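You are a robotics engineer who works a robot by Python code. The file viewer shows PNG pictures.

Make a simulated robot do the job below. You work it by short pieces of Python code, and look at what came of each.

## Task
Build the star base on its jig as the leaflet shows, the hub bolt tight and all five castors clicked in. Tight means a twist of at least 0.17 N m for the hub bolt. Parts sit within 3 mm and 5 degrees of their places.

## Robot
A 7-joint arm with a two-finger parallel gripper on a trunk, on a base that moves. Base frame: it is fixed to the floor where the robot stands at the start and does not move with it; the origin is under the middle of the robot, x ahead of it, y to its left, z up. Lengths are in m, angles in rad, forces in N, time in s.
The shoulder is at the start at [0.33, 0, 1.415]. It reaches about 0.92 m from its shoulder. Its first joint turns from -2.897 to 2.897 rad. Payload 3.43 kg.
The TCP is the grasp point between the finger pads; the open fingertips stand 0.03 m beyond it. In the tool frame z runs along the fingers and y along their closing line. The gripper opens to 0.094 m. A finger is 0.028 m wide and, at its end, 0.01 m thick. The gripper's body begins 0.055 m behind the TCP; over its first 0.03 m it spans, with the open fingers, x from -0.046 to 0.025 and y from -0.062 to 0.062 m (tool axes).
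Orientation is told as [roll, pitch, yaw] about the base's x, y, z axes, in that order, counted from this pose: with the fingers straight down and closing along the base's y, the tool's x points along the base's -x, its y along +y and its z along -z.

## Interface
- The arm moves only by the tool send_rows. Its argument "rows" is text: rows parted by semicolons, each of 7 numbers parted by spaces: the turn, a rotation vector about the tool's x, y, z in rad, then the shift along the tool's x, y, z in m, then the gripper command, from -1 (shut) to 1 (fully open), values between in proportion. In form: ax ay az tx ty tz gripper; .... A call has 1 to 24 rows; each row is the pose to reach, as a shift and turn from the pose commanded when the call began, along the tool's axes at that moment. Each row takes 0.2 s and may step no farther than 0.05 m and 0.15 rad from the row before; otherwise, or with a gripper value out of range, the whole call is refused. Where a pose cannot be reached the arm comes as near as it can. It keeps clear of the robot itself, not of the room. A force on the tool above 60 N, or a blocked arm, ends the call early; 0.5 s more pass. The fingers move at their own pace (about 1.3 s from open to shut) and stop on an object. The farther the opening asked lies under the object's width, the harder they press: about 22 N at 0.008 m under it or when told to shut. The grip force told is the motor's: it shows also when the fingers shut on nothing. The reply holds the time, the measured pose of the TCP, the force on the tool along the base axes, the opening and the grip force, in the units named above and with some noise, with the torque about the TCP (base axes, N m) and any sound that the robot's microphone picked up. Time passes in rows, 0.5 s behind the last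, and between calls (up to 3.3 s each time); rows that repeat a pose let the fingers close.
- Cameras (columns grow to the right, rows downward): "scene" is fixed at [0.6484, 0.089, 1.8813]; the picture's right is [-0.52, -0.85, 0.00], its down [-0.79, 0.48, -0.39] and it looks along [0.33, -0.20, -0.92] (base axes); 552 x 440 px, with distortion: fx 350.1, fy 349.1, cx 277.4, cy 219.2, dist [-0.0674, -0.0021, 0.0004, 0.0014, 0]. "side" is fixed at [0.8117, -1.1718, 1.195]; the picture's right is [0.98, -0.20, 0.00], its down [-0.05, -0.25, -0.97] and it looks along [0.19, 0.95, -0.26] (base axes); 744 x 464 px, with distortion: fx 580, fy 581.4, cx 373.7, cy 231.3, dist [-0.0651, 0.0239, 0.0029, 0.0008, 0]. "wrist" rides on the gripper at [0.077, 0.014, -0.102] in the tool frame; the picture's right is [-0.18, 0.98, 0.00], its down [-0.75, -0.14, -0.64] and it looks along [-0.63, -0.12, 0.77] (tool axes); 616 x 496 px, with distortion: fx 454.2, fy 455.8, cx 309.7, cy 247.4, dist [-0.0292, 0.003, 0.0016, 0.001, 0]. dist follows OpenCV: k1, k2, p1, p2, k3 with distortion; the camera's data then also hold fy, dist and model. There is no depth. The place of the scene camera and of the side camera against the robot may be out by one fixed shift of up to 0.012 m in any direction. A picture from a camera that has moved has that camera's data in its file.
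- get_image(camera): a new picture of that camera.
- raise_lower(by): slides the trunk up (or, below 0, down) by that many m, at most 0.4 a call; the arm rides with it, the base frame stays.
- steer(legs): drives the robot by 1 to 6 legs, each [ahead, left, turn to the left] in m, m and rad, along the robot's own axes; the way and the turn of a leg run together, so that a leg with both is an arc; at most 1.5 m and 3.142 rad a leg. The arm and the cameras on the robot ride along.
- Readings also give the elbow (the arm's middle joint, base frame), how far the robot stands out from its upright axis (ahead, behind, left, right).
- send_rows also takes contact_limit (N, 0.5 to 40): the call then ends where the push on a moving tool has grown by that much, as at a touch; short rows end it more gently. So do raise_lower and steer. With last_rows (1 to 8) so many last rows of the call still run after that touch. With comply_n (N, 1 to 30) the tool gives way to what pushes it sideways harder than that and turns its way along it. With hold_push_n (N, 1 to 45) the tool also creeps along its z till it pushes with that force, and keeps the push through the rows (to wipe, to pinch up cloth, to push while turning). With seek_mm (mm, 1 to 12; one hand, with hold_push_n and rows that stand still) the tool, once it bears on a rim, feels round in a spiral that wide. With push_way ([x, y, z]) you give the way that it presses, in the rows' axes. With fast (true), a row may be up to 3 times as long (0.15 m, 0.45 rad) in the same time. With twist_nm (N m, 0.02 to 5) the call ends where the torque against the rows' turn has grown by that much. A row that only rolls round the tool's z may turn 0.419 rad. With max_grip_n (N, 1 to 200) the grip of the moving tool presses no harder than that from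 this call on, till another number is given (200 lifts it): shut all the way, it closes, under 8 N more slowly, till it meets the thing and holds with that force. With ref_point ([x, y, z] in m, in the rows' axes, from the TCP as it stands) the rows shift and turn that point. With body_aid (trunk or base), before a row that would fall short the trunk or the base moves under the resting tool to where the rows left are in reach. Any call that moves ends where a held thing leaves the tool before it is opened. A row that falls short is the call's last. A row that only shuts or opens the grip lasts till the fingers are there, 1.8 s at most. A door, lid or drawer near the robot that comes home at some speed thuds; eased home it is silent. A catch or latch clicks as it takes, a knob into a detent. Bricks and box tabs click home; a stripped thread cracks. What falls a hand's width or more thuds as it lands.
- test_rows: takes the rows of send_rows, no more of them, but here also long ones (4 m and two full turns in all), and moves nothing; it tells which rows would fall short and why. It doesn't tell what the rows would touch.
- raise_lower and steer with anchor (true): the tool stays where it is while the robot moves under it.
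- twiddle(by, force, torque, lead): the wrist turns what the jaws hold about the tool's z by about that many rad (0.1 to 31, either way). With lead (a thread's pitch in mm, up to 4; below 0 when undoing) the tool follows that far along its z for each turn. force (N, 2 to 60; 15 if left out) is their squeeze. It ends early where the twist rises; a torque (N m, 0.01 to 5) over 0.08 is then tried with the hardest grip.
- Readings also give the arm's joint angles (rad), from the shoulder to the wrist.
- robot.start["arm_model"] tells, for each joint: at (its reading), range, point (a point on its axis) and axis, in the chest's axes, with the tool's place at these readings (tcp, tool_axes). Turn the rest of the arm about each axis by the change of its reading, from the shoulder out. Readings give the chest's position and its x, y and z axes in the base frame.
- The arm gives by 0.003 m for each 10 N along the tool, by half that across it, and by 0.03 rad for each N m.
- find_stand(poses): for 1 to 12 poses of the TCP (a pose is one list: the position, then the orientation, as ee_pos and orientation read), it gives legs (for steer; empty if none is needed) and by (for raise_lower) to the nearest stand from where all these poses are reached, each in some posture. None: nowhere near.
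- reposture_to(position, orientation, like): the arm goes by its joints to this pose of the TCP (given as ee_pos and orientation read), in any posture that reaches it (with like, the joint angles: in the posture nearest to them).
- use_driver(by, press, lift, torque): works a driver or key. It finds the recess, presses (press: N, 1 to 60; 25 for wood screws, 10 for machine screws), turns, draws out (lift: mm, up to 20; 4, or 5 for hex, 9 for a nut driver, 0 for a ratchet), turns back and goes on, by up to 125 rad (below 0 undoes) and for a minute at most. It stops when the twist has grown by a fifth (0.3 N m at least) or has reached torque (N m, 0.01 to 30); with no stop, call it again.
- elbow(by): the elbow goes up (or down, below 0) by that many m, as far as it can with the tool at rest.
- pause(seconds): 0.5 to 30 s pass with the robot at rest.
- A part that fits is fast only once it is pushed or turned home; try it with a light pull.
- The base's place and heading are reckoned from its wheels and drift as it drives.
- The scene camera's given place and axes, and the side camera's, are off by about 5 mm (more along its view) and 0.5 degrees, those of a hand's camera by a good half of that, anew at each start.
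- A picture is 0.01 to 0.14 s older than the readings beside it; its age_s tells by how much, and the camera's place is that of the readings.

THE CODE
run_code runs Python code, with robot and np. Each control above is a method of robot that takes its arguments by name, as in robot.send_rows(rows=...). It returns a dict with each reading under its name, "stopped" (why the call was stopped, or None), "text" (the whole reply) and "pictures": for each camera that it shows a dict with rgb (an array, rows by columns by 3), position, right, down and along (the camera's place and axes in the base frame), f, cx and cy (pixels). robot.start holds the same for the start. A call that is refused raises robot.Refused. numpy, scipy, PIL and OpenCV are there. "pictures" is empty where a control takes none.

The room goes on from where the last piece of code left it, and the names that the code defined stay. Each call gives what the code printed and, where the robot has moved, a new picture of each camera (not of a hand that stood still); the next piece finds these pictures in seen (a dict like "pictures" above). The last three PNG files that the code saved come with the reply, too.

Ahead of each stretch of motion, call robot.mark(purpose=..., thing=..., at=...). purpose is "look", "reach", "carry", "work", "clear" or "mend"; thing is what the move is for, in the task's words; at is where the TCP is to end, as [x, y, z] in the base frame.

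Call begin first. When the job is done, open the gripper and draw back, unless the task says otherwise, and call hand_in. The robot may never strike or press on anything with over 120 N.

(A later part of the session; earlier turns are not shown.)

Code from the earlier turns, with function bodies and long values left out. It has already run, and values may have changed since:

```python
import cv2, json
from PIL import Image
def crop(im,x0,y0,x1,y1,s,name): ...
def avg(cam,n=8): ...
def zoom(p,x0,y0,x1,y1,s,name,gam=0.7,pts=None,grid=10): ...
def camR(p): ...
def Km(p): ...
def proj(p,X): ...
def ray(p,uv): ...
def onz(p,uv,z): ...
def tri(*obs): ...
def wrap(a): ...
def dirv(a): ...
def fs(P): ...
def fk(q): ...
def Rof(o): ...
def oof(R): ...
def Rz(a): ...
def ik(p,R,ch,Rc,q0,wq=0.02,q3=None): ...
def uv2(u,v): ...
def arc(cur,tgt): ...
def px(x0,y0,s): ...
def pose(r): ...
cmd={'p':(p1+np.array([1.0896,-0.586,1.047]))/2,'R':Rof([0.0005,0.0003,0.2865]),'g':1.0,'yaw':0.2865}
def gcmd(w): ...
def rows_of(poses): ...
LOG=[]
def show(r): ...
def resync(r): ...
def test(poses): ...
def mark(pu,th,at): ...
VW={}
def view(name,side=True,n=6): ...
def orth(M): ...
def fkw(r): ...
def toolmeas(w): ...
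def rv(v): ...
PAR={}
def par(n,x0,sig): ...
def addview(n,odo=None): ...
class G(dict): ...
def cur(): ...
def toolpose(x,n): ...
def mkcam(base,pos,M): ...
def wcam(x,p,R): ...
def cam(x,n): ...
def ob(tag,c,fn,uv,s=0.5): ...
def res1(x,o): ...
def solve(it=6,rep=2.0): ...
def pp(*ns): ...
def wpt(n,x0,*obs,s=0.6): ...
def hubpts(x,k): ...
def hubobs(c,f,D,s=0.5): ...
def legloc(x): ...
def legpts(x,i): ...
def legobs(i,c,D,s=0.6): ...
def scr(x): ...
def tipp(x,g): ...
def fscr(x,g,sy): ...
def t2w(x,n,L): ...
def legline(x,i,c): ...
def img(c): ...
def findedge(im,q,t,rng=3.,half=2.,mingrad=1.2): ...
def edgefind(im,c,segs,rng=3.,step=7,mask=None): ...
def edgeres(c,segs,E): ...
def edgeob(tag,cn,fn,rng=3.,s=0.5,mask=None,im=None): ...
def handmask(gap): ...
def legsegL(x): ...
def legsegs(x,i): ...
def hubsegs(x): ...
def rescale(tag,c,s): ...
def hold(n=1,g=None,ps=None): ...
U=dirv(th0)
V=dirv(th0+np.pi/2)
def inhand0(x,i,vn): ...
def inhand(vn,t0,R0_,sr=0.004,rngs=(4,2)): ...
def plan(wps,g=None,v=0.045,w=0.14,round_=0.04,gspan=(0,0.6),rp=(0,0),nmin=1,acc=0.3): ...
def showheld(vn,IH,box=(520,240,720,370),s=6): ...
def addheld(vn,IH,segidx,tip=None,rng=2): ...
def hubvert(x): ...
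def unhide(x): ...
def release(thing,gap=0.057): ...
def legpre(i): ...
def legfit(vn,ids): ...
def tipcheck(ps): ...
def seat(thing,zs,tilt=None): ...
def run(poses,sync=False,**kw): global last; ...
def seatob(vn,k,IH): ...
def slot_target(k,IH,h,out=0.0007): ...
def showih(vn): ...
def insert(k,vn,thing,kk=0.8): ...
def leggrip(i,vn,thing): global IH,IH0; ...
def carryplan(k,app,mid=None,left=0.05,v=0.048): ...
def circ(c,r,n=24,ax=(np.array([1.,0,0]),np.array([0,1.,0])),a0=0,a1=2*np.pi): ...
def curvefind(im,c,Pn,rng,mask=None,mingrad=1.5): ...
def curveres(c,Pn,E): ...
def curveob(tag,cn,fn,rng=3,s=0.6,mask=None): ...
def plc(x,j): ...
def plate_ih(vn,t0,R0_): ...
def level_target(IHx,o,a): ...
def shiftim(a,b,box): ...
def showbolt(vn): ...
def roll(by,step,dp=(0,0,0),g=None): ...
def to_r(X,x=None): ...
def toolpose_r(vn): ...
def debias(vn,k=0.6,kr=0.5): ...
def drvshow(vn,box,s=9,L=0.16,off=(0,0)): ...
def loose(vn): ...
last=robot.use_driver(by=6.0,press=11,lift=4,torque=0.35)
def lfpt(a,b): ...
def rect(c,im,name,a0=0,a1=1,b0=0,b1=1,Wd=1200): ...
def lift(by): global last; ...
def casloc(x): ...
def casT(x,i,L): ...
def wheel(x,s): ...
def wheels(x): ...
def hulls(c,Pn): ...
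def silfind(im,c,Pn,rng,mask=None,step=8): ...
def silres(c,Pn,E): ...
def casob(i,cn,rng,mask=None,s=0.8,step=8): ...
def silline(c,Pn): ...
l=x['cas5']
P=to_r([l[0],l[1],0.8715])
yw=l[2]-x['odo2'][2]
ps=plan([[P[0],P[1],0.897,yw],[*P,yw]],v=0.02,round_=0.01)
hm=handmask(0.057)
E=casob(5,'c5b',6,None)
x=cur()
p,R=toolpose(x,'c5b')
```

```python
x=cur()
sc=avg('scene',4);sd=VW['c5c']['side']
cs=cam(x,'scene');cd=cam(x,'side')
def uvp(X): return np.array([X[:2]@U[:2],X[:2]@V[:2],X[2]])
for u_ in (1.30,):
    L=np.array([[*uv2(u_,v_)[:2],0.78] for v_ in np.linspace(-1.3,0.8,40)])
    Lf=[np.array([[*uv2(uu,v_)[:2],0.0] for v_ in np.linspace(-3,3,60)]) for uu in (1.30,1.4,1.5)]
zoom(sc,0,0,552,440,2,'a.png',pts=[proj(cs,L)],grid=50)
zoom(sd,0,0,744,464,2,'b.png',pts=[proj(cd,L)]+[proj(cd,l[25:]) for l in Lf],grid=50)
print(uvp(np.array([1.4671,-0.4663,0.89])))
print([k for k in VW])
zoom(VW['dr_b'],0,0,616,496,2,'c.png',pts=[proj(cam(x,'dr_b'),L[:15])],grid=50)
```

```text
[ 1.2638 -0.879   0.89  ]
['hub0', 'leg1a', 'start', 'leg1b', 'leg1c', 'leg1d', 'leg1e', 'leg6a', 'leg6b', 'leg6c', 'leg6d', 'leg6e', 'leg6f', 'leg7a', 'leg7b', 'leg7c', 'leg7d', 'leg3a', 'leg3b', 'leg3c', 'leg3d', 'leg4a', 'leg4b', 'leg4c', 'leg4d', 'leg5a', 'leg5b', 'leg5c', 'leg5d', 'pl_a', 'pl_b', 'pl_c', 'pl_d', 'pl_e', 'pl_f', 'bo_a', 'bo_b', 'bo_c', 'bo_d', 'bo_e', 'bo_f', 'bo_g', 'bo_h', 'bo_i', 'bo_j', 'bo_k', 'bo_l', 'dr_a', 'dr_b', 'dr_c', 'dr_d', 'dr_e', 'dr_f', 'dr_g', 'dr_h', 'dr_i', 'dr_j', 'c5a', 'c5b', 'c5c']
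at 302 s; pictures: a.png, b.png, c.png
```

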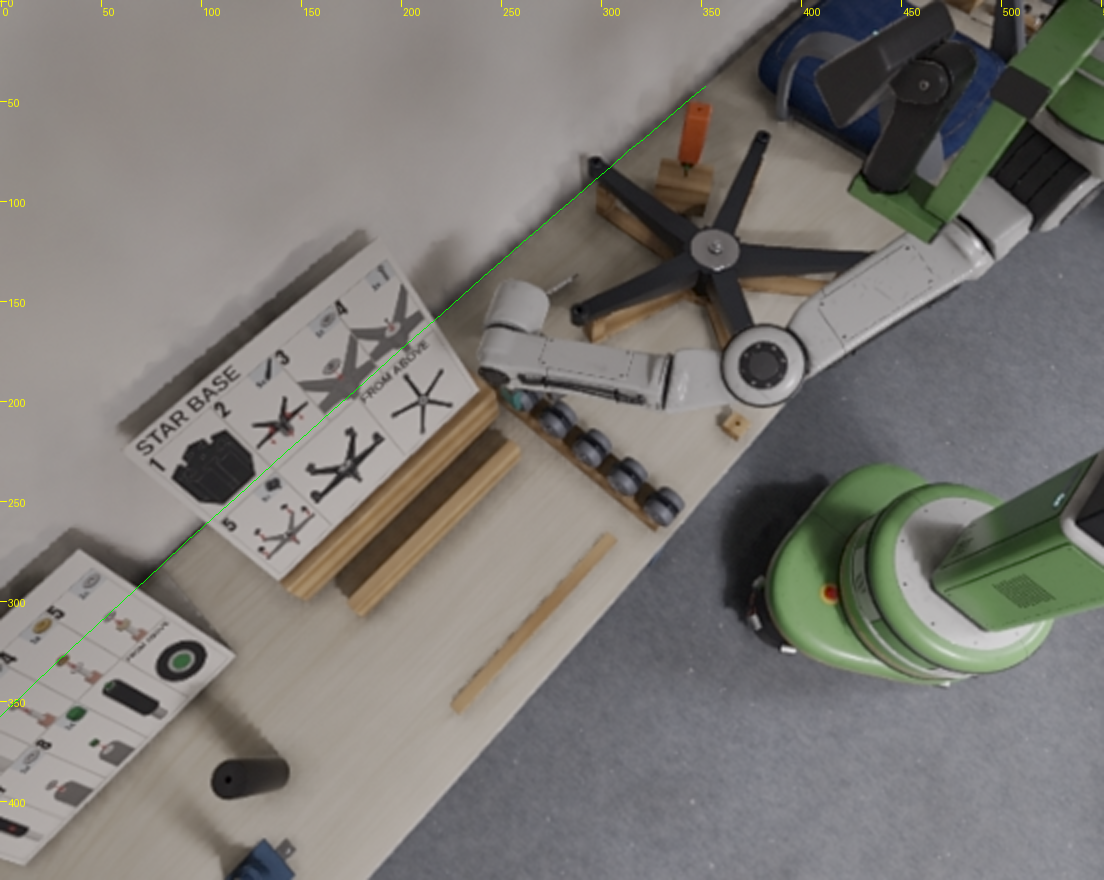

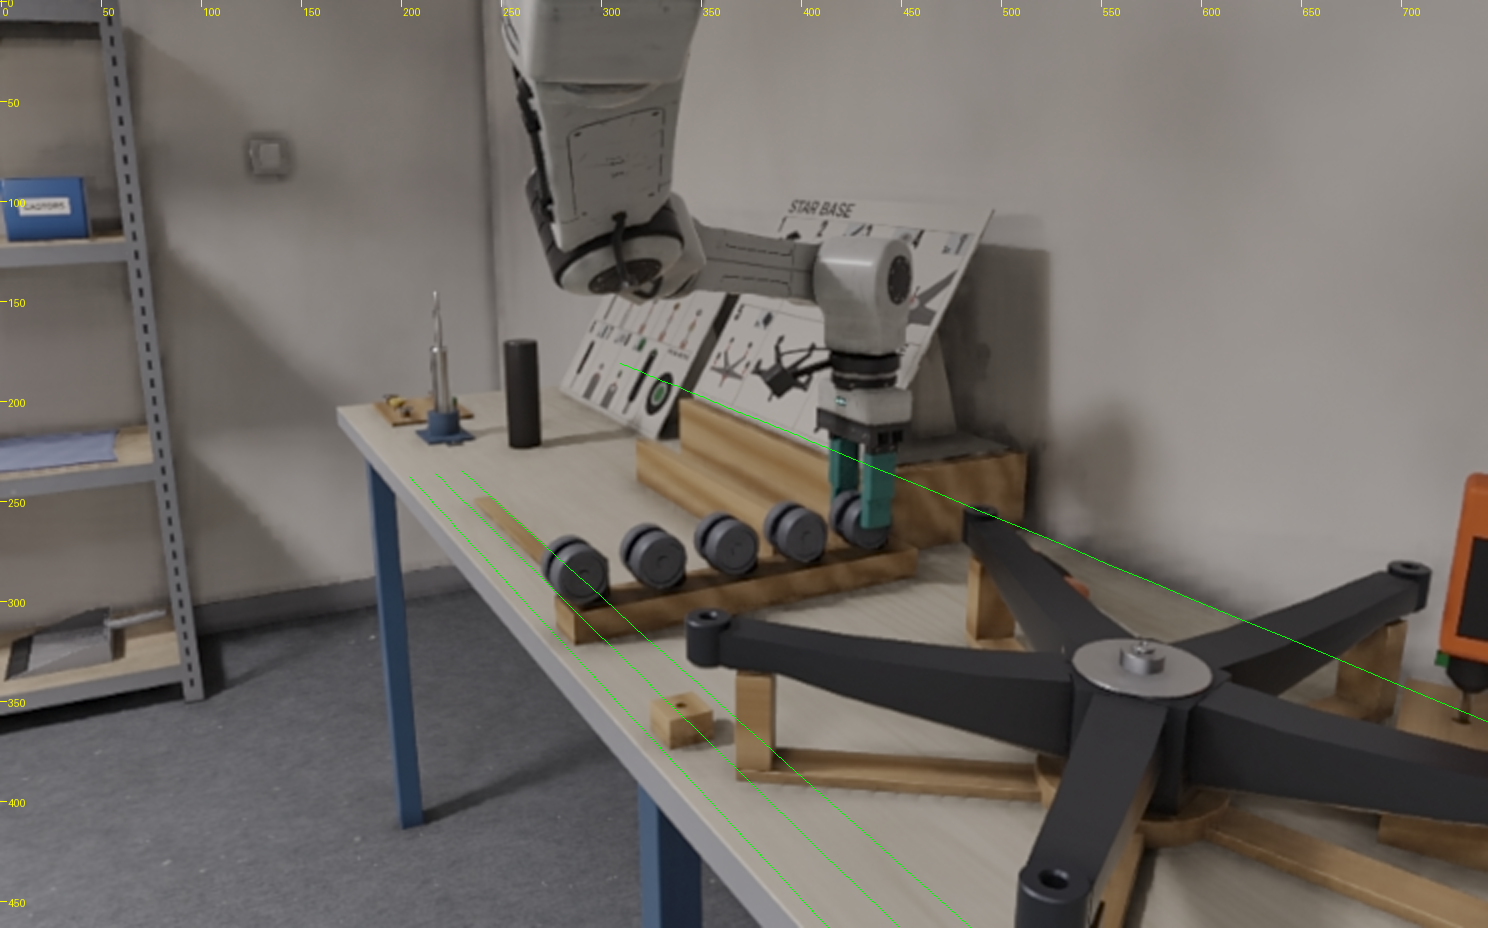

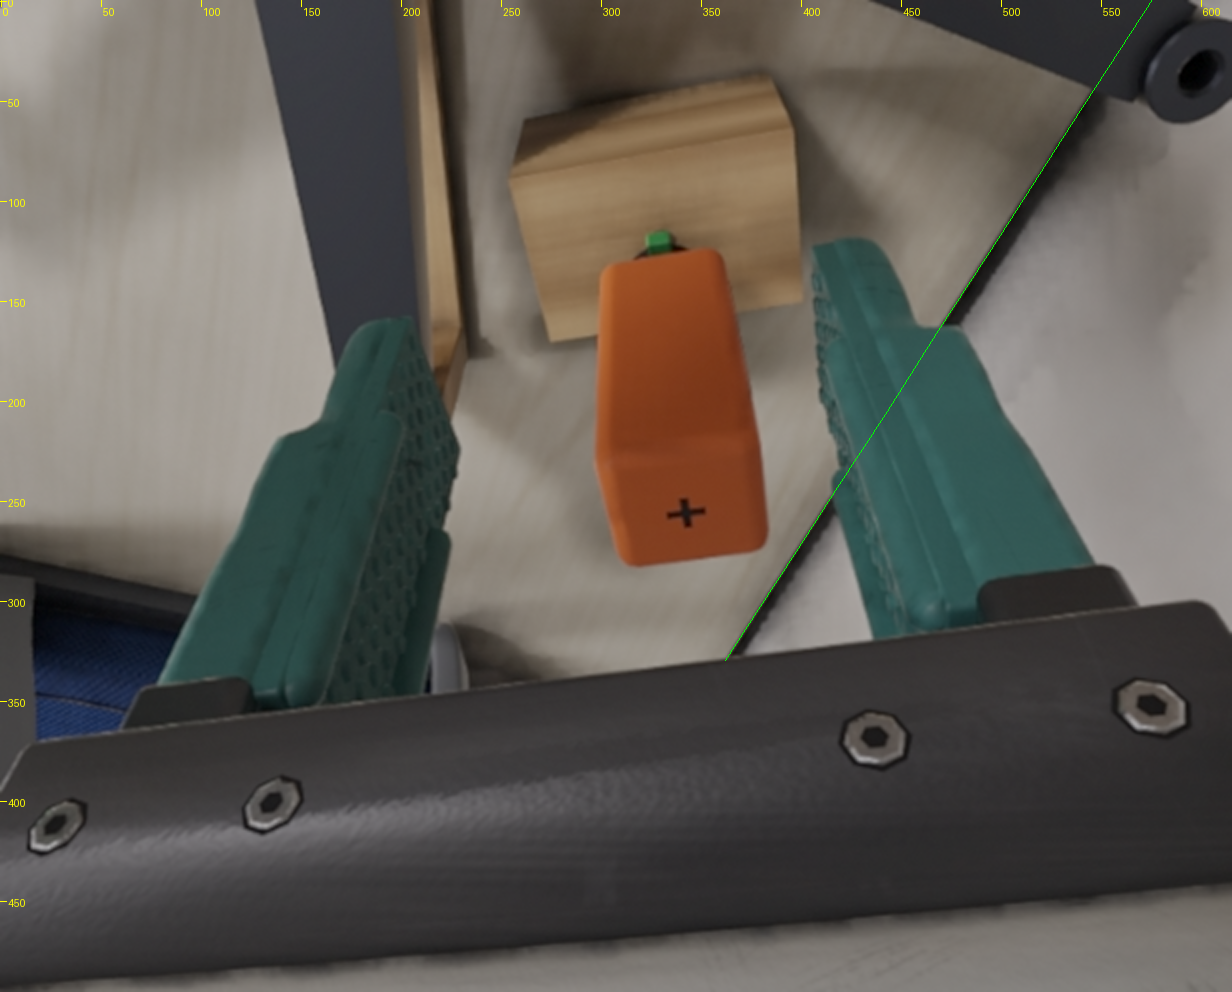

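```python
print(robot.start['arm_model'])
print({k:v for k,v in last.items() if k not in('pictures','text')})
def wallmap(p,c,u_,vs,zs):
    Vv,Zz=np.meshgrid(vs,zs);X=np.stack([u_*U[0]+Vv*V[0],u_*U[1]+Vv*V[1],Zz],-1).reshape(-1,3)
    q=proj(c,X).reshape(*Vv.shape,2).astype(np.float32)
    return cv2.remap(p.get('f32',p['rgb']).astype(np.float32),q[...,0],q[...,1],cv2.INTER_CUBIC)
vs=np.arange(0.3,-1.3,-0.0015);zs=np.arange(1.4,0.74,-0.0015)
A=wallmap(sc,cs,1.32,vs,zs);B=wallmap(sd,cd,1.32,vs,zs)
st=lambda I:np.clip((I-40)*2.5,0,255).astype(np.uint8)
Image.fromarray(np.vstack([st(A),st(B)])).save('a.png')
zoom(sc,220,120,420,220,6,'b.png',grid=20)
zoom(sd,340,100,480,280,6,'c.png',grid=20)
```

```text
{'at': [-0.20071, 0.92834, 1.47917, 1.84883, -0.96185, -1.80799, -1.54287], 'range': [[-2.86234, 2.86234], [-1.15192, 2.16421], [-2.56563, 2.56563], [0.03491, 2.56563], [-2.86234, 2.86234], [-2.00713, 2.00713], [-3.00197, 3.00197]], 'point': [[-0.0003, 0.0, 0.1003], [-0.0003, 0.0, 0.0003], [0.0871, 0.0178, -0.0664], [0.3003, 0.023, -0.2192], [0.3341, -0.0834, -0.2153], [0.2756, -0.3026, -0.1628], [0.2756, -0.3026, -0.2328]], 'axis': [[0.0002, 0.0, -1.0], [0.1994, -0.9799, 0.0001], [0.7847, 0.1596, -0.599], [-0.5663, -0.2086, -0.7974], [0.0273, -0.9716, 0.2349], [-0.9996, -0.0281, -0.0001], [0.0001, 0.0001, -1.0]], 'slides': [False, False, False, False, False, False, False], 'tcp': [0.2756, -0.3026, -0.3678], 'tool_axes': [[-1.0, -0.0001, -0.0001], [-0.0001, 1.0, 0.0001], [0.0001, 0.0001, -1.0]]}
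{'stopped': None, 'clock': 301.9, 'ee_pos': [1.1353, -0.1248, 0.8722], 'orientation': [0.002, 0.004, 0.301], 'ft_force': [-0.3, -0.2, 0.0], 'mean force': [0.16, 0.34, -0.22], 'torque': [0.02, -0.03, -0.01], 'finger_gap': 0.0461, 'grasp_force': 21.6, 'joint angles': [-1.361, 1.073, 1.358, 0.902, -1.049, -1.422, 0.463], 'elbow': [0.8781, -0.3254, 1.1455], "joints allow a turn about the tool's z of": [2.443, -3.665], 'trunk travel left (down, up)': [-0.511, 0.099], 'robot x, y, heading': [0.5544, -0.7504, 0.29], 'stands out': [0.784, 0.45, 0.539, 0.321], 'chest position': [0.8703, -0.6568, 1.3168], 'chest axes': [[0.958, 0.2866, -0.0002], [-0.2866, 0.958, -0.0001], [0.0001, 0.0002, 1.0]]}
at 302 s; pictures: a.png, b.png, c.png
```

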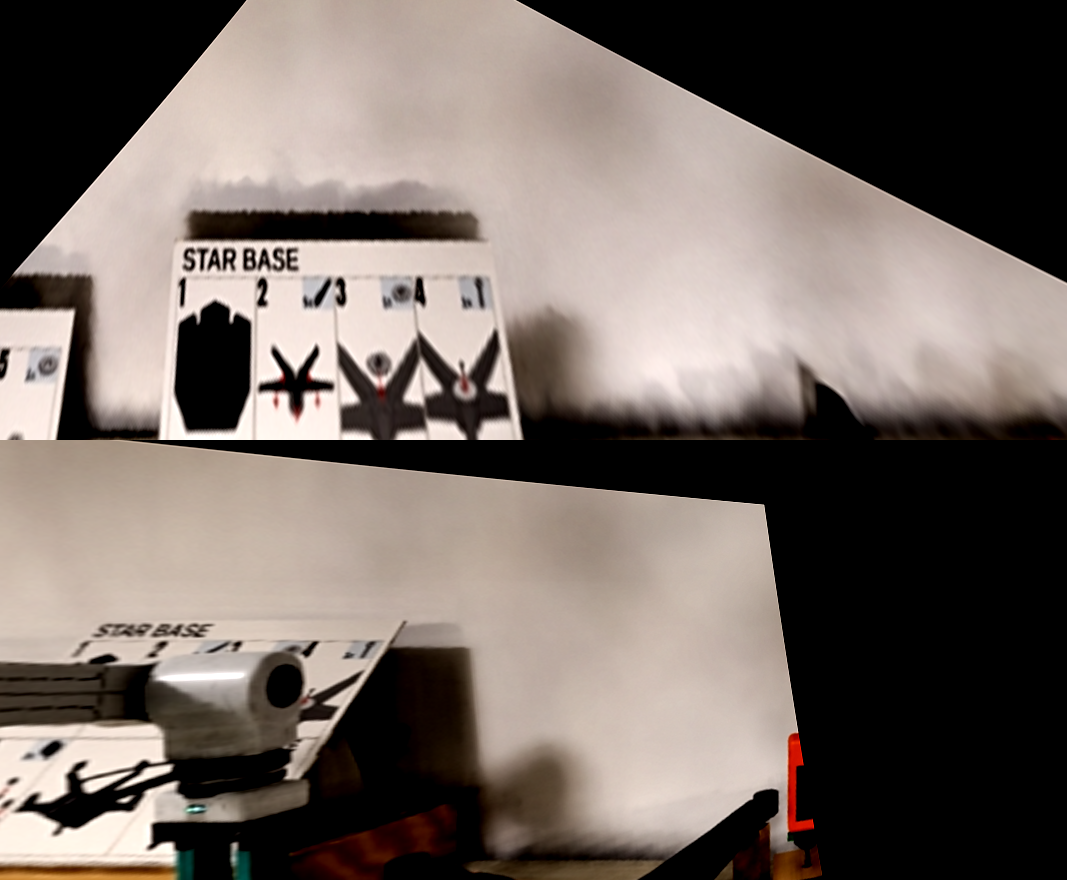

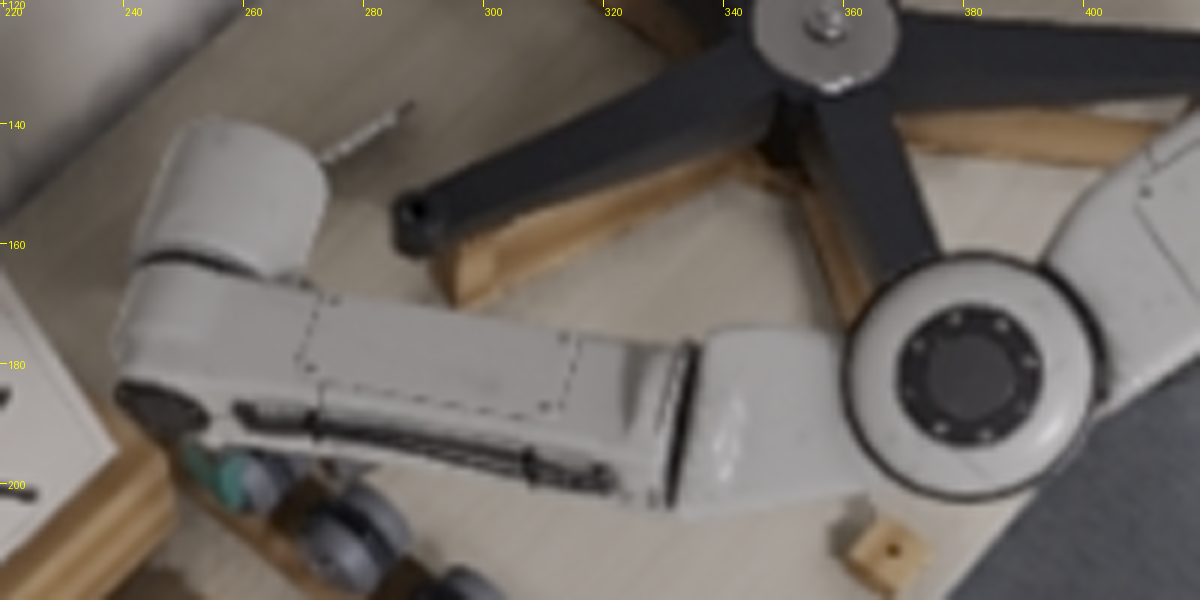

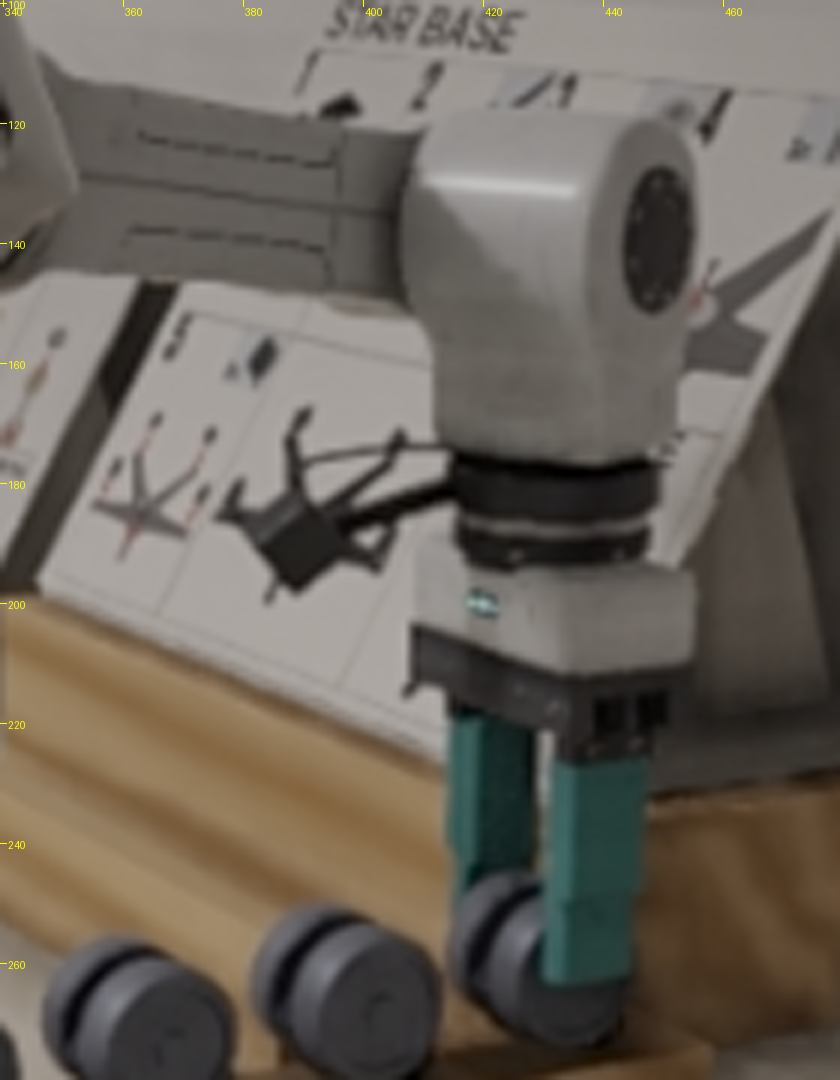

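```python
UW=1.314
p0=cmd['p'].copy()
P=p0+[0,0,0.12]-0.02*np.array([V[0],V[1],0])
mark('carry','castor',P)
ps=plan([[p0[0],p0[1],p0[2]+0.06,cmd['yaw']],[*P,cmd['yaw']]],v=0.03,round_=0.02,rp=None,acc=0.2)
run(ps)
view('c5d');addview('c5d','odo2');loose('c5d')
zoom(VW['c5d']['side'],410,160,480,250,12,'a.png',grid=10)
zoom(VW['c5d'],160,0,460,280,4,'b.png',grid=20)
```

```text
t 304.2 stop None | pos [1.1416, -0.1454, 0.9954] ori [0.002, 0.004, 0.301] F [0.5, -0.2, -0.1] T [0.01, -0.01, 0.01] gap 0.0461 grip 21.5
  q [-1.431, 1.199, 1.321, 1.183, -1.129, -1.649, 0.304] elbow [0.8546, -0.3058, 1.1926] chest [0.8703, -0.6568, 1.3172]
  >> joints allow a turn about the tool's z of: [2.618, -3.491]
  err mm [ 1.2 -0.3  3.9] mrad [0.7 4.4 4.4]
at 304 s; pictures: scene, wrist, side, a.png, b.png
```

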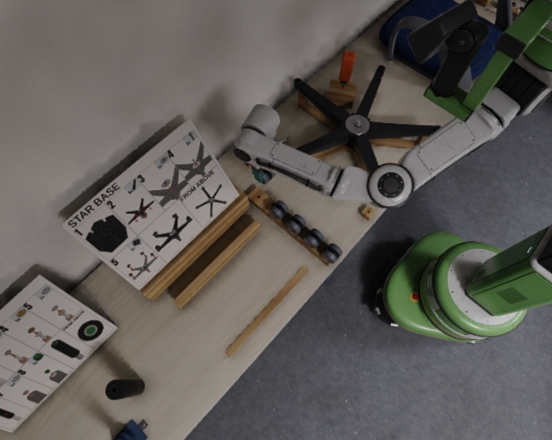

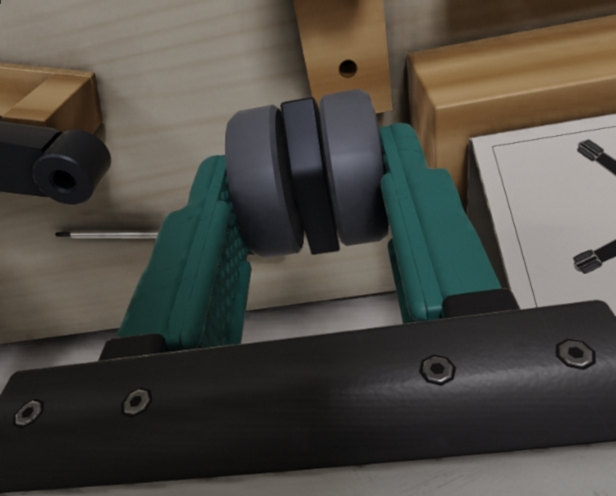

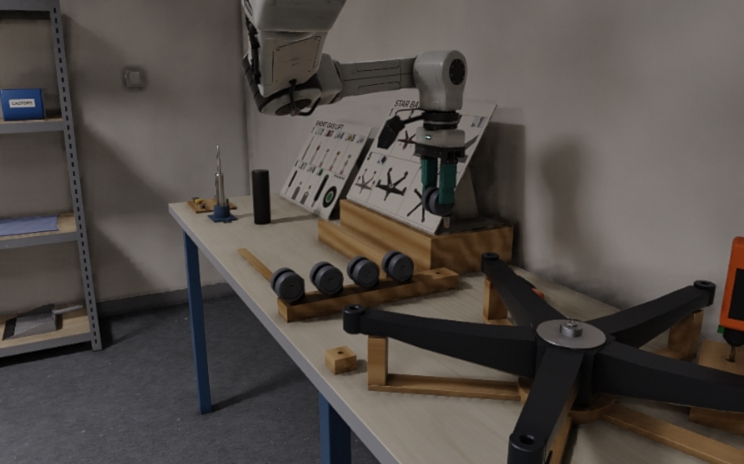

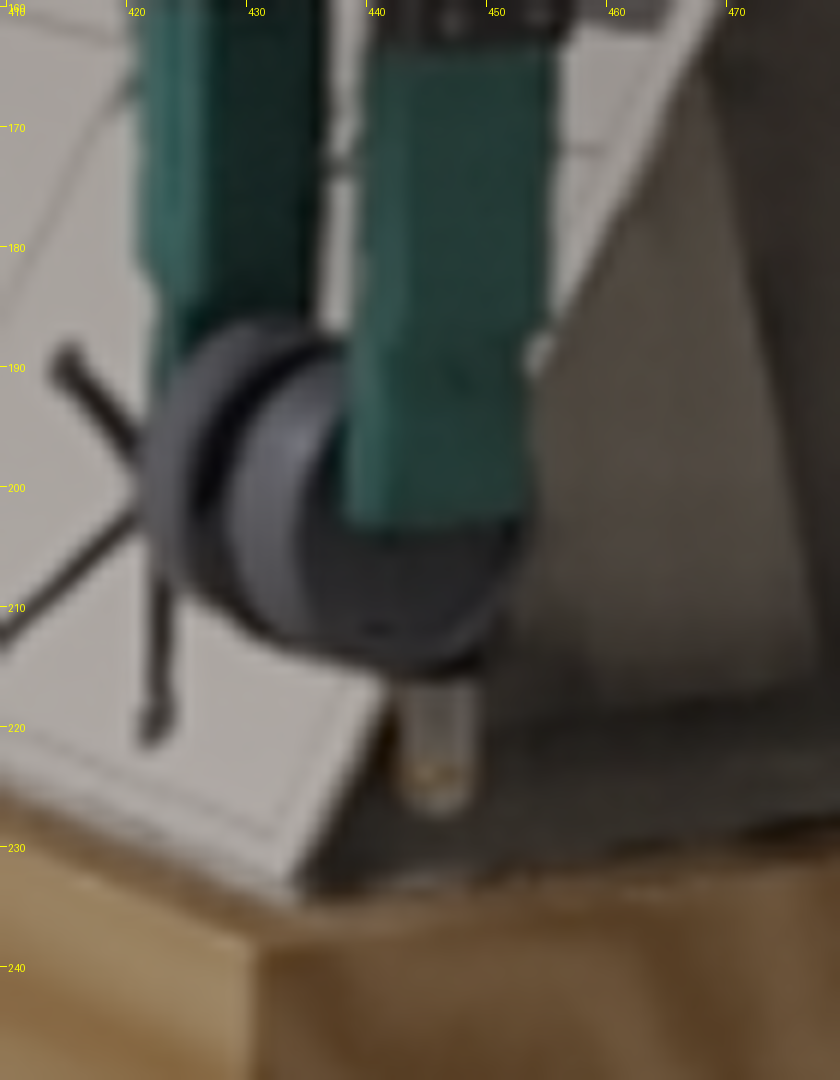

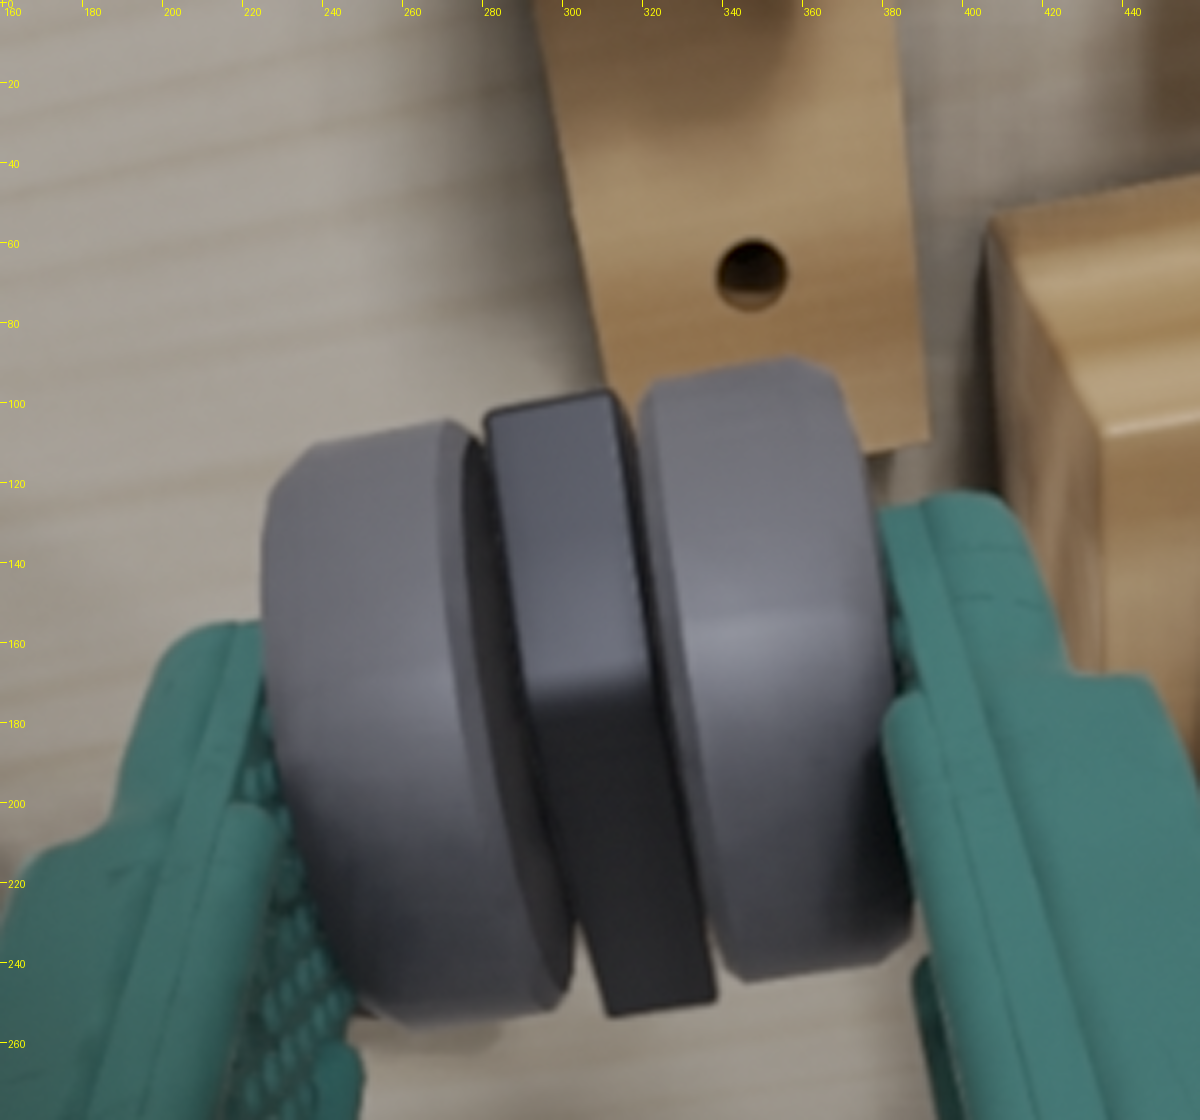

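```python
zoom(VW['c5d']['side'],420,245,510,290,12,'a.png',grid=10)
zoom(VW['c5d'],20,120,120,220,8,'b.png',grid=10,gam=0.5)
zoom(VW['c5d']['side'],432,208,460,234,30,'c.png',grid=2,gam=0.6)
print(shiftim(VW['c5c'],VW['c5d'],(275,90,345,255)))
```

```text
(array([ 0.2322, -0.2681]), 0.7627476216437667)
at 304 s; pictures: a.png, b.png, c.png
```

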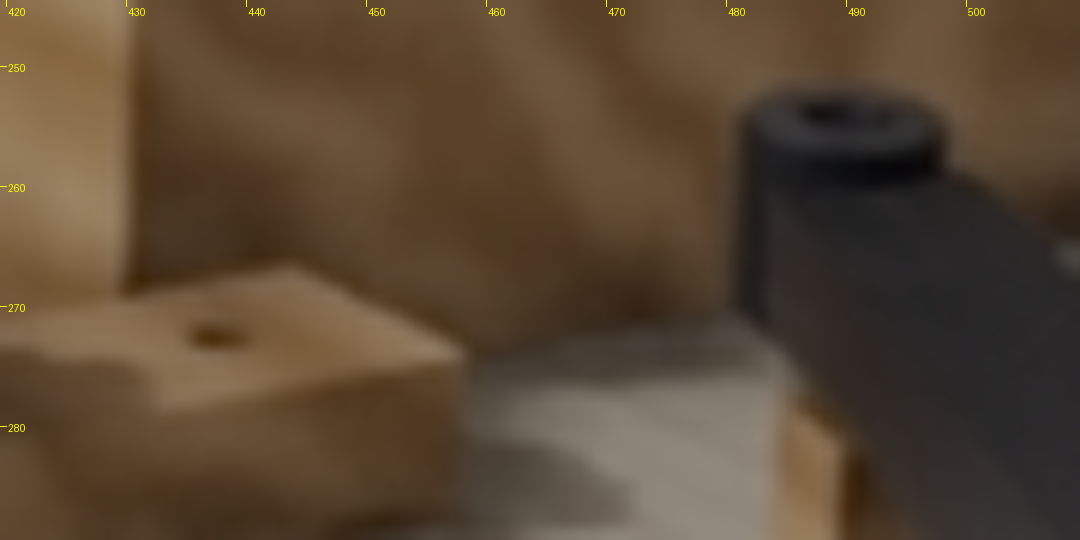

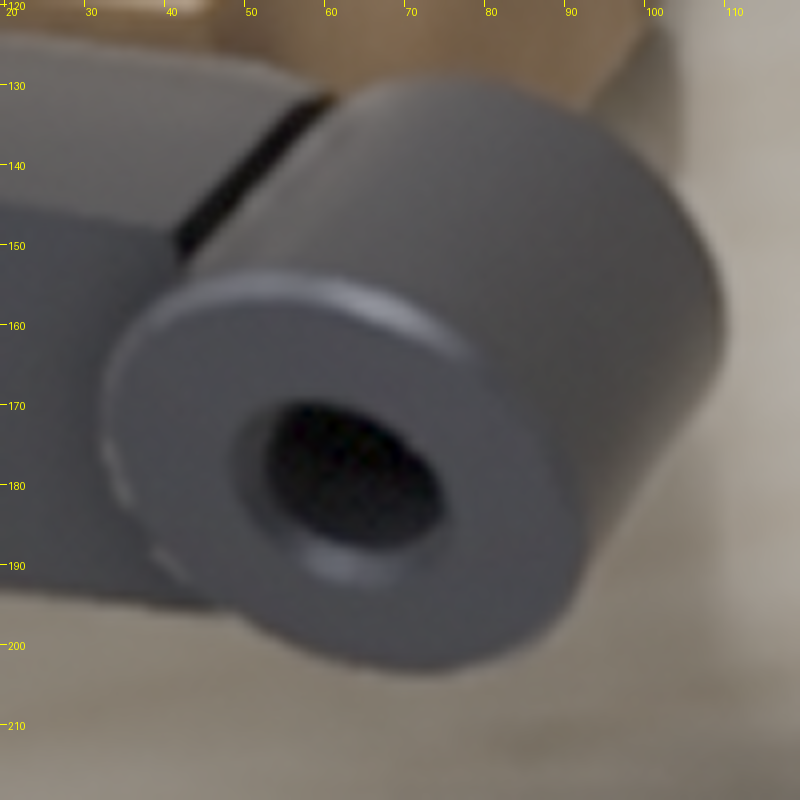

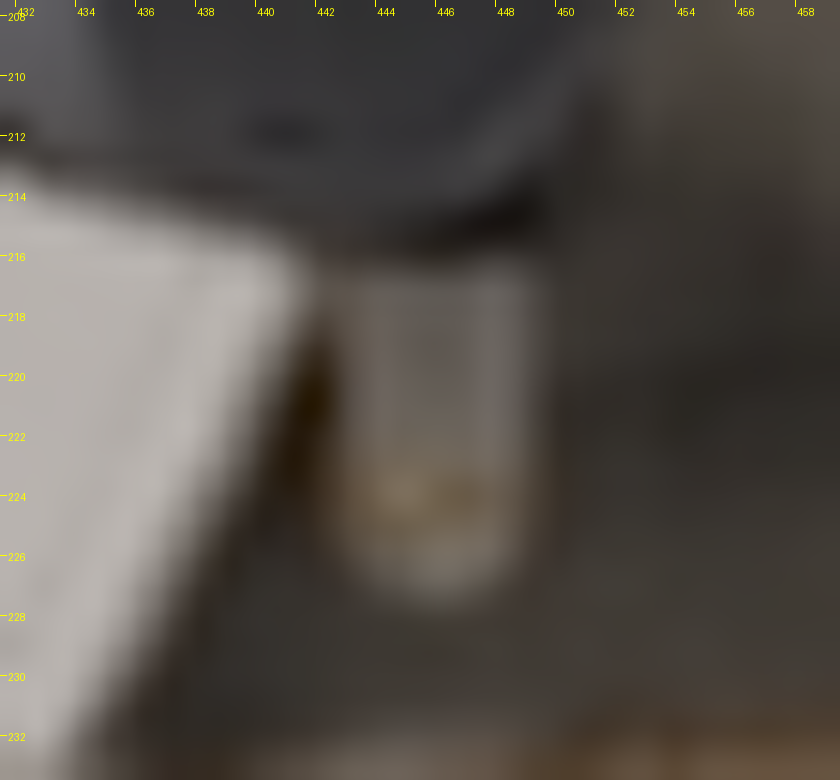

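```python
x=cur()
X=onz(cam(x,'c5d'),(347.2,68),0.81);print(X)
par('rh5',X,0.01);par('rhr',[0.0058],0.001)
E=curveob('rh5','c5d',lambda x:circ(x['rh5'],x['rhr'][0],24),3,0.6)
ob('rh5','side',lambda x:x['rh5'],(437.7,272.5),0.4)
par('stem5',[-0.014,0,0.08],[0.01,0.0003,0.02])
ob('stem5_d','side',lambda x:t2w(x,'c5d',x['stem5']),(445.85,226.9),0.3)
# socket B
par('sock',[0.0070,0.0057,0.0015,0.0155,0.0008],[.001,.001,.0005,.002,.0005])
par('sB',[1.202,-0.2695,0.8917],[.003,.003,.001])
ob('sB','side',lambda x:x['sB'],(489.9,254.3),0.4)
ob('sB','c5d',lambda x:x['sB'],(62.2,180.6),0.7)
solve(4,9)
x=cur();print(x['rh5'],x['rhr'],x['stem5'],x['sB'],PAR['sB']['sd'])
p,R=toolpose(x,'c5c');print('rack hole in tool at grip',(x['rh5']-p)@R, 'rel castor',(x['rh5']-casT(x,5,np.zeros(3)))@rv([0,0,x['cas5'][2]]))
c=cam(x,'c5d')
zoom(VW['c5d'],20,120,120,220,8,'b.png',grid=10,gam=0.5,pts=[proj(c,circ(x['sB'],0.007)),proj(c,circ(x['sB']-[0,0,.0015],0.0056)),proj(c,circ(x['sB']-[0,0,.0008],0.015))])
print(x['v_c5d'],x['odo2'])
```

```text
[ 1.1563 -0.1197  0.81  ]
[ 1.1551 -0.1198  0.811 ] [0.0055] [-0.0222 -0.      0.0852] [ 1.2014 -0.2687  0.8917] [0.0006 0.0008 0.0006]
rack hole in tool at grip [-0.021  -0.0013  0.0616] rel castor [ 0.0207 -0.0002 -0.0301]
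[-0.0003  0.     -0.0002  0.0002  0.0004 -0.0001] [-0.0003  0.0008 -0.0026]
at 304 s; pictures: b.png
```

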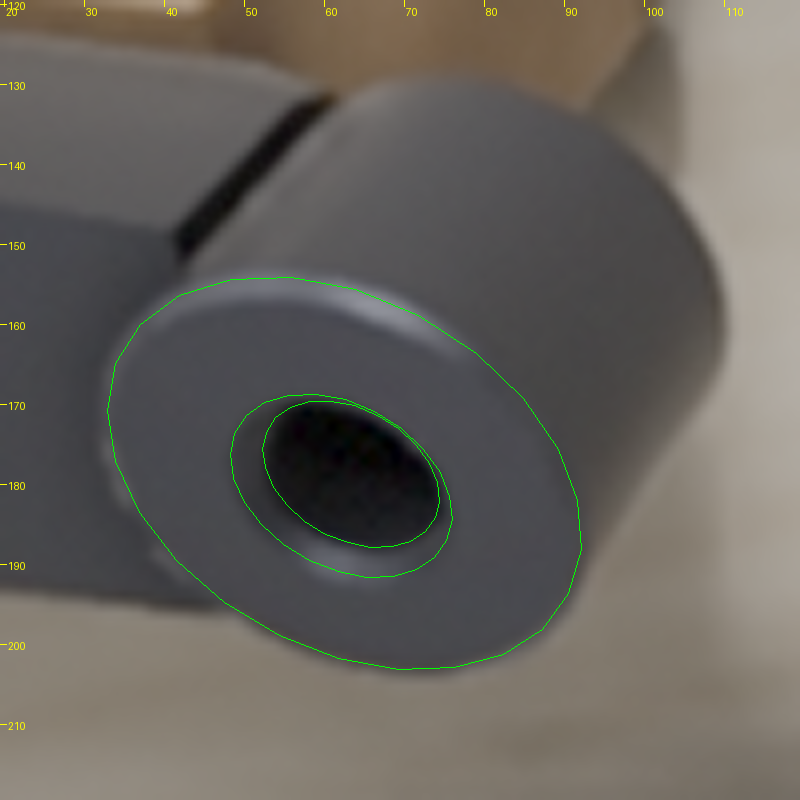

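```python
def links(r,q=None):
    a,b,P_,A_=fk(r['joint angles'] if q is None else q);Rc=orth(np.array(r['chest axes']).T);c=np.array(r['chest position'])
    return np.array(P_)@Rc.T+c,np.array(A_)@Rc.T
Pj,Aj=links(VW['c5c']['rd']);print(Pj,Aj)
wc,ax=Pj[5],Aj[5]
e1=np.cross(ax,[0,0,1]);e1/=np.linalg.norm(e1);e2=np.cross(ax,e1)
sg=np.sign(ax[:2]@V[:2])
C3=[circ(wc+ax*sg*d,r_,24,(e1,e2)) for d,r_ in [(-0.036,0.032),(0.036,0.032),(0.09,0.032),(0.09,0.02)]]
zoom(sc,220,120,320,220,10,'b.png',grid=20,pts=[proj(cs,c_) for c_ in C3])
zoom(sd,380,100,480,200,10,'c.png',grid=20,pts=[proj(cd,c_) for c_ in C3])
def swivel(r):
    Pj,Aj=links(r);s=Pj[1];w=Pj[5];e=Pj[3];n=(w-s)/np.linalg.norm(w-s);l=np.cross([0,0,1],n);l/=np.linalg.norm(l);up=np.cross(n,l);d=e-s
    return np.degrees(np.arctan2(d@up,d@l)),np.hypot(d@up,d@l),np.linalg.norm(w-s)
for c_,r in LOG[-60:]:
    if 'joint angles' in r: print(r['clock'],r['ee_pos'],r['orientation'][2],np.round(swivel(r),3),r['joint angles'],r['chest position'][2])
```

```text
[[ 0.87   -0.6569  1.4171]
 [ 0.87   -0.6569  1.3171]
 [ 0.8621 -0.5594  1.2639]
 [ 0.88   -0.3253  1.1469]
 [ 0.9305 -0.2317  1.1127]
 [ 1.1349 -0.1254  1.0788]
 [ 1.1346 -0.1253  1.0088]] [[ 0.0001 -0.0001 -1.    ]
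 [ 0.9967  0.0808  0.0001]
 [-0.071   0.8757 -0.4776]
 [ 0.2482 -0.4482 -0.8587]
 [ 0.7139  0.6839 -0.1505]
 [ 0.6914 -0.7225 -0.0034]
 [-0.0041  0.0009 -1.    ]]
32.9 [1.2967, -0.5202, 0.8755] 0.297 [-14.516   0.114   0.666] [0.065, 0.977, 1.417, 0.702, -1.056, -1.216, -0.824] 1.4151
37.1 [0.8633, -0.0169, 0.8979] 0.297 [18.576  0.252  0.489] [-1.775, 1.321, 2.224, 1.637, -1.218, -0.965, -0.072] 1.4154
39.9 [0.8962, -0.0084, 0.8523] 0.289 [15.389  0.227  0.536] [-1.67, 1.206, 2.203, 1.443, -1.215, -0.941, -0.014] 1.4154
44.5 [1.2005, -0.4505, 0.9371] 1.561 [-33.272   0.226   0.54 ] [-0.466, 0.792, 1.431, 1.475, -0.789, -1.593, -2.211] 1.4153
46.5 [1.2016, -0.4497, 0.9296] 1.561 [-32.521   0.224   0.544] [-0.466, 0.794, 1.445, 1.456, -0.792, -1.571, -2.208] 1.4151
48.3 [1.2012, -0.4476, 0.923] 1.563 [-32.763   0.221   0.548] [-0.464, 0.785, 1.443, 1.438, -0.787, -1.562, -2.203] 1.4151
52.2 [1.2002, -0.4481, 0.8753] 1.567 [-33.495   0.205   0.574] [-0.438, 0.73, 1.445, 1.325, -0.73, -1.47, -2.157] 1.415
53.7 [1.2006, -0.4472, 0.8765] 1.568 [-33.481   0.205   0.574] [-0.442, 0.73, 1.445, 1.325, -0.728, -1.47, -2.155] 1.4151
57.6 [0.8398, 0.0503, 0.8994] 0.305 [18.703  0.227  0.535] [-1.791, 1.321, 2.183, 1.438, -1.36, -0.946, 0.185] 1.4149
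60.2 [0.8776, 0.0592, 0.8512] 0.297 [15.601  0.199  0.579] [-1.667, 1.199, 2.154, 1.23, -1.349, -0.925, 0.234] 1.4149
62.4 [0.8766, 0.0597, 0.8544] 0.295 [15.5    0.2    0.577] [-1.674, 1.204, 2.152, 1.241, -1.349, -0.929, 0.234] 1.4149
67.6 [1.258, -0.6383, 0.9379] -0.965 [-8.318  0.141  0.644] [0.215, 1.11, 1.571, 0.86, -1.208, -1.281, 0.12] 1.4155
69.8 [1.2588, -0.6348, 0.9248] -0.963 [-8.436  0.136  0.649] [0.222, 1.091, 1.567, 0.827, -1.199, -1.26, 0.14] 1.4154
73.5 [1.2591, -0.6345, 0.8788] -0.963 [-8.647  0.108  0.669] [0.295, 1.026, 1.527, 0.658, -1.182, -1.175, 0.227] 1.4153
74.4 [1.26, -0.6343, 0.8801] -0.963 [-8.642  0.107  0.67 ] [0.297, 1.026, 1.525, 0.653, -1.183, -1.175, 0.23] 1.4155
79.3 [0.8187, 0.1213, 0.8994] 0.306 [15.134  0.19   0.591] [-1.768, 1.271, 2.089, 1.168, -1.463, -0.991, 0.466] 1.4153
81.7 [0.8528, 0.1341, 0.8533] 0.313 [11.914  0.155  0.631] [-1.637, 1.154, 2.039, 0.937, -1.468, -0.962, 0.539] 1.4152
86.9 [1.1394, -0.6318, 0.9401] -2.208 [-4.259  0.222  0.544] [0.03, 1.141, 1.812, 1.41, -1.161, -1.276, 0.941] 1.4148
89.3 [1.137, -0.6319, 0.9257] -2.206 [-4.543  0.217  0.553] [0.044, 1.117, 1.817, 1.372, -1.152, -1.264, 0.955] 1.4148
93.4 [1.1365, -0.6333, 0.8782] -2.206 [-5.355  0.199  0.58 ] [0.079, 1.04, 1.824, 1.244, -1.112, -1.201, 1.011] 1.4161
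94.4 [1.1371, -0.6329, 0.8797] -2.206 [-5.437  0.199  0.58 ] [0.077, 1.04, 1.822, 1.244, -1.112, -1.201, 1.012] 1.4163
99.3 [0.7958, 0.1944, 0.9004] 0.301 [14.515  0.134  0.649] [-1.665, 1.239, 2.042, 0.806, -1.641, -1.007, 0.784] 1.4164
101.6 [0.8308, 0.2064, 0.8546] 0.299 [9.643 0.08  0.685] [-1.475, 1.11, 1.957, 0.478, -1.679, -0.99, 0.923] 1.4164
106.6 [1.0417, -0.3688, 0.9665] -2.147 [10.95   0.291  0.39 ] [-0.742, 1.344, 2.147, 2.016, -1.089, -1.182, 0.993] 1.4166
109.6 [1.1032, -0.5159, 0.9387] 2.815 [14.427  0.258  0.475] [-0.199, 1.349, 2.129, 1.693, -1.239, -1.059, 2.108] 1.4161
111.7 [1.1016, -0.5167, 0.9279] 2.816 [15.259  0.256  0.479] [-0.187, 1.34, 2.15, 1.677, -1.229, -1.035, 2.096] 1.4156
115.7 [1.0999, -0.5175, 0.8797] 2.817 [14.378  0.241  0.511] [-0.164, 1.246, 2.182, 1.553, -1.194, -0.99, 2.145] 1.4151
116.8 [1.1007, -0.5178, 0.8797] 2.817 [14.434  0.242  0.51 ] [-0.164, 1.248, 2.182, 1.557, -1.192, -0.991, 2.142] 1.4152
120.5 [0.9271, -0.2772, 0.9247] -1.64 [17.956  0.303  0.355] [-1.213, 1.316, 2.372, 2.166, -0.845, -1.126, 0.691] 1.4152
123.2 [0.9279, -0.2779, 0.8174] -1.642 [18.476  0.272  0.447] [-1.168, 1.133, 2.484, 1.857, -0.74, -0.974, 0.747] 1.4151
127.1 [1.1986, -0.5499, 0.9127] -0.902 [-23.836   0.203   0.576] [-0.164, 0.89, 1.511, 1.29, -0.906, -1.442, 0.038] 1.4151
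129.2 [1.2002, -0.5502, 0.9053] -0.905 [-23.683   0.2     0.58 ] [-0.155, 0.885, 1.51, 1.269, -0.895, -1.431, 0.045] 1.4151
129.6 [1.1998, -0.5497, 0.9081] -0.905 [-23.76    0.201   0.579] [-0.157, 0.885, 1.511, 1.276, -0.895, -1.435, 0.042] 1.4151
130.4 [1.1994, -0.5495, 0.9074] -0.903 [-23.781   0.201   0.579] [-0.161, 0.883, 1.513, 1.276, -0.894, -1.433, 0.044] 1.4151
131.3 [1.1981, -0.551, 0.9068] -0.905 [-23.947   0.201   0.579] [-0.157, 0.881, 1.511, 1.276, -0.894, -1.433, 0.042] 1.4151
134.4 [0.9172, -0.4145, 0.8682] -1.27 [-11.936   0.293   0.388] [-0.953, 0.972, 2.395, 2.089, -0.616, -1.321, 0.019] 1.4159
136.1 [0.9172, -0.4118, 0.8442] -1.27 [-10.638   0.286   0.411] [-0.951, 0.953, 2.421, 2.014, -0.599, -1.262, 0.038] 1.4159
139.6 [1.1999, -0.5484, 0.95] -0.599 [-29.087   0.215   0.557] [-0.188, 0.871, 1.415, 1.384, -0.862, -1.569, -0.257] 1.4158
143.9 [1.1984, -0.5497, 0.9148] -0.598 [-29.559   0.205   0.572] [-0.176, 0.827, 1.428, 1.318, -0.822, -1.501, -0.229] 1.4157
145.0 [1.1979, -0.5513, 0.915] -0.599 [-29.376   0.204   0.574] [-0.168, 0.829, 1.426, 1.312, -0.815, -1.501, -0.234] 1.4158
221.0 [1.1984, -0.5504, 0.9151] -1.525 [-63.237   0.207   0.574] [0.023, 0.471, 0.756, 1.403, -0.319, -1.745, 1.033] 1.4155
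225.0 [1.1998, -0.5511, 0.9155] 2.959 [-45.611   0.206   0.573] [-0.14, 0.648, 1.155, 1.356, -0.583, -1.635, 2.639] 1.4154
228.4 [1.1992, -0.5501, 0.9136] 0.672 [-77.523   0.208   0.574] [0.316, 0.363, 0.286, 1.45, -0.101, -1.792, -0.993] 1.4155
235.7 [1.1988, -0.5497, 0.9137] 2.958 [-45.289   0.206   0.573] [-0.141, 0.651, 1.161, 1.354, -0.586, -1.632, 2.637] 1.4155
237.6 [1.1991, -0.5499, 0.9137] 2.663 [-41.738   0.205   0.574] [-0.145, 0.691, 1.22, 1.337, -0.637, -1.609, 2.897] 1.4156
238.5 [1.1978, -0.5514, 0.9135] 2.653 [-41.791   0.206   0.573] [-0.152, 0.689, 1.225, 1.346, -0.635, -1.602, 2.904] 1.4156
243.1 [1.3278, -0.5717, 1.0799] -0.745 [-61.228   0.157   0.634] [0.321, 0.897, 0.394, 1.063, -0.323, -1.904, 0.349] 1.4156
251.4 [1.386, -0.624, 1.0257] -0.755 [-34.487   0.221   0.549] [-0.538, 0.906, 1.22, 1.426, -0.848, -1.752, 0.346] 1.4158
254.4 [1.386, -0.6226, 0.956] -0.753 [-35.207   0.202   0.577] [-0.529, 0.824, 1.248, 1.304, -0.771, -1.614, 0.415] 1.4158
256.7 [1.3872, -0.6224, 1.0399] -0.753 [-34.923   0.223   0.545] [-0.534, 0.918, 1.199, 1.442, -0.859, -1.777, 0.342] 1.4161
259.4 [1.2024, -0.5519, 1.0662] -0.753 [-17.546   0.295   0.377] [-1.141, 1.107, 1.676, 2.059, -1.11, -1.696, 0.131] 1.4164
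260.5 [1.2003, -0.5513, 1.0622] -0.753 [-17.582   0.295   0.377] [-1.148, 1.101, 1.686, 2.058, -1.101, -1.689, 0.136] 1.4164
285.0 [1.3876, -0.6242, 1.0289] -0.752 [-18.479   0.219   0.55 ] [-0.559, 1.1, 1.475, 1.391, -1.093, -1.573, 0.234] 1.416
286.8 [1.3866, -0.6225, 1.0098] -0.754 [-18.846   0.216   0.555] [-0.559, 1.072, 1.485, 1.368, -1.066, -1.546, 0.25] 1.4159
291.9 [1.3866, -0.623, 0.9555] -0.753 [-19.653   0.202   0.576] [-0.546, 0.997, 1.506, 1.274, -1.004, -1.457, 0.304] 1.4159
292.6 [1.3869, -0.6211, 0.9582] -0.753 [-19.711   0.201   0.577] [-0.545, 0.997, 1.504, 1.272, -1.005, -1.459, 0.305] 1.4161
296.7 [1.135, -0.1228, 1.0127] 0.3 [-18.639   0.157   0.63 ] [-1.382, 1.121, 1.344, 0.967, -1.082, -1.491, 0.438] 1.4159
300.6 [1.1353, -0.1249, 0.8727] 0.301 [-18.19    0.147   0.64 ] [-1.361, 1.073, 1.36, 0.904, -1.051, -1.422, 0.463] 1.3168
301.9 [1.1353, -0.1248, 0.8722] 0.301 [-18.225   0.146   0.64 ] [-1.361, 1.073, 1.358, 0.902, -1.049, -1.422, 0.463] 1.3168
304.2 [1.1416, -0.1454, 0.9954] 0.301 [-19.618   0.19    0.592] [-1.431, 1.199, 1.321, 1.183, -1.129, -1.649, 0.304] 1.3172
at 304 s; pictures: b.png, c.png
```

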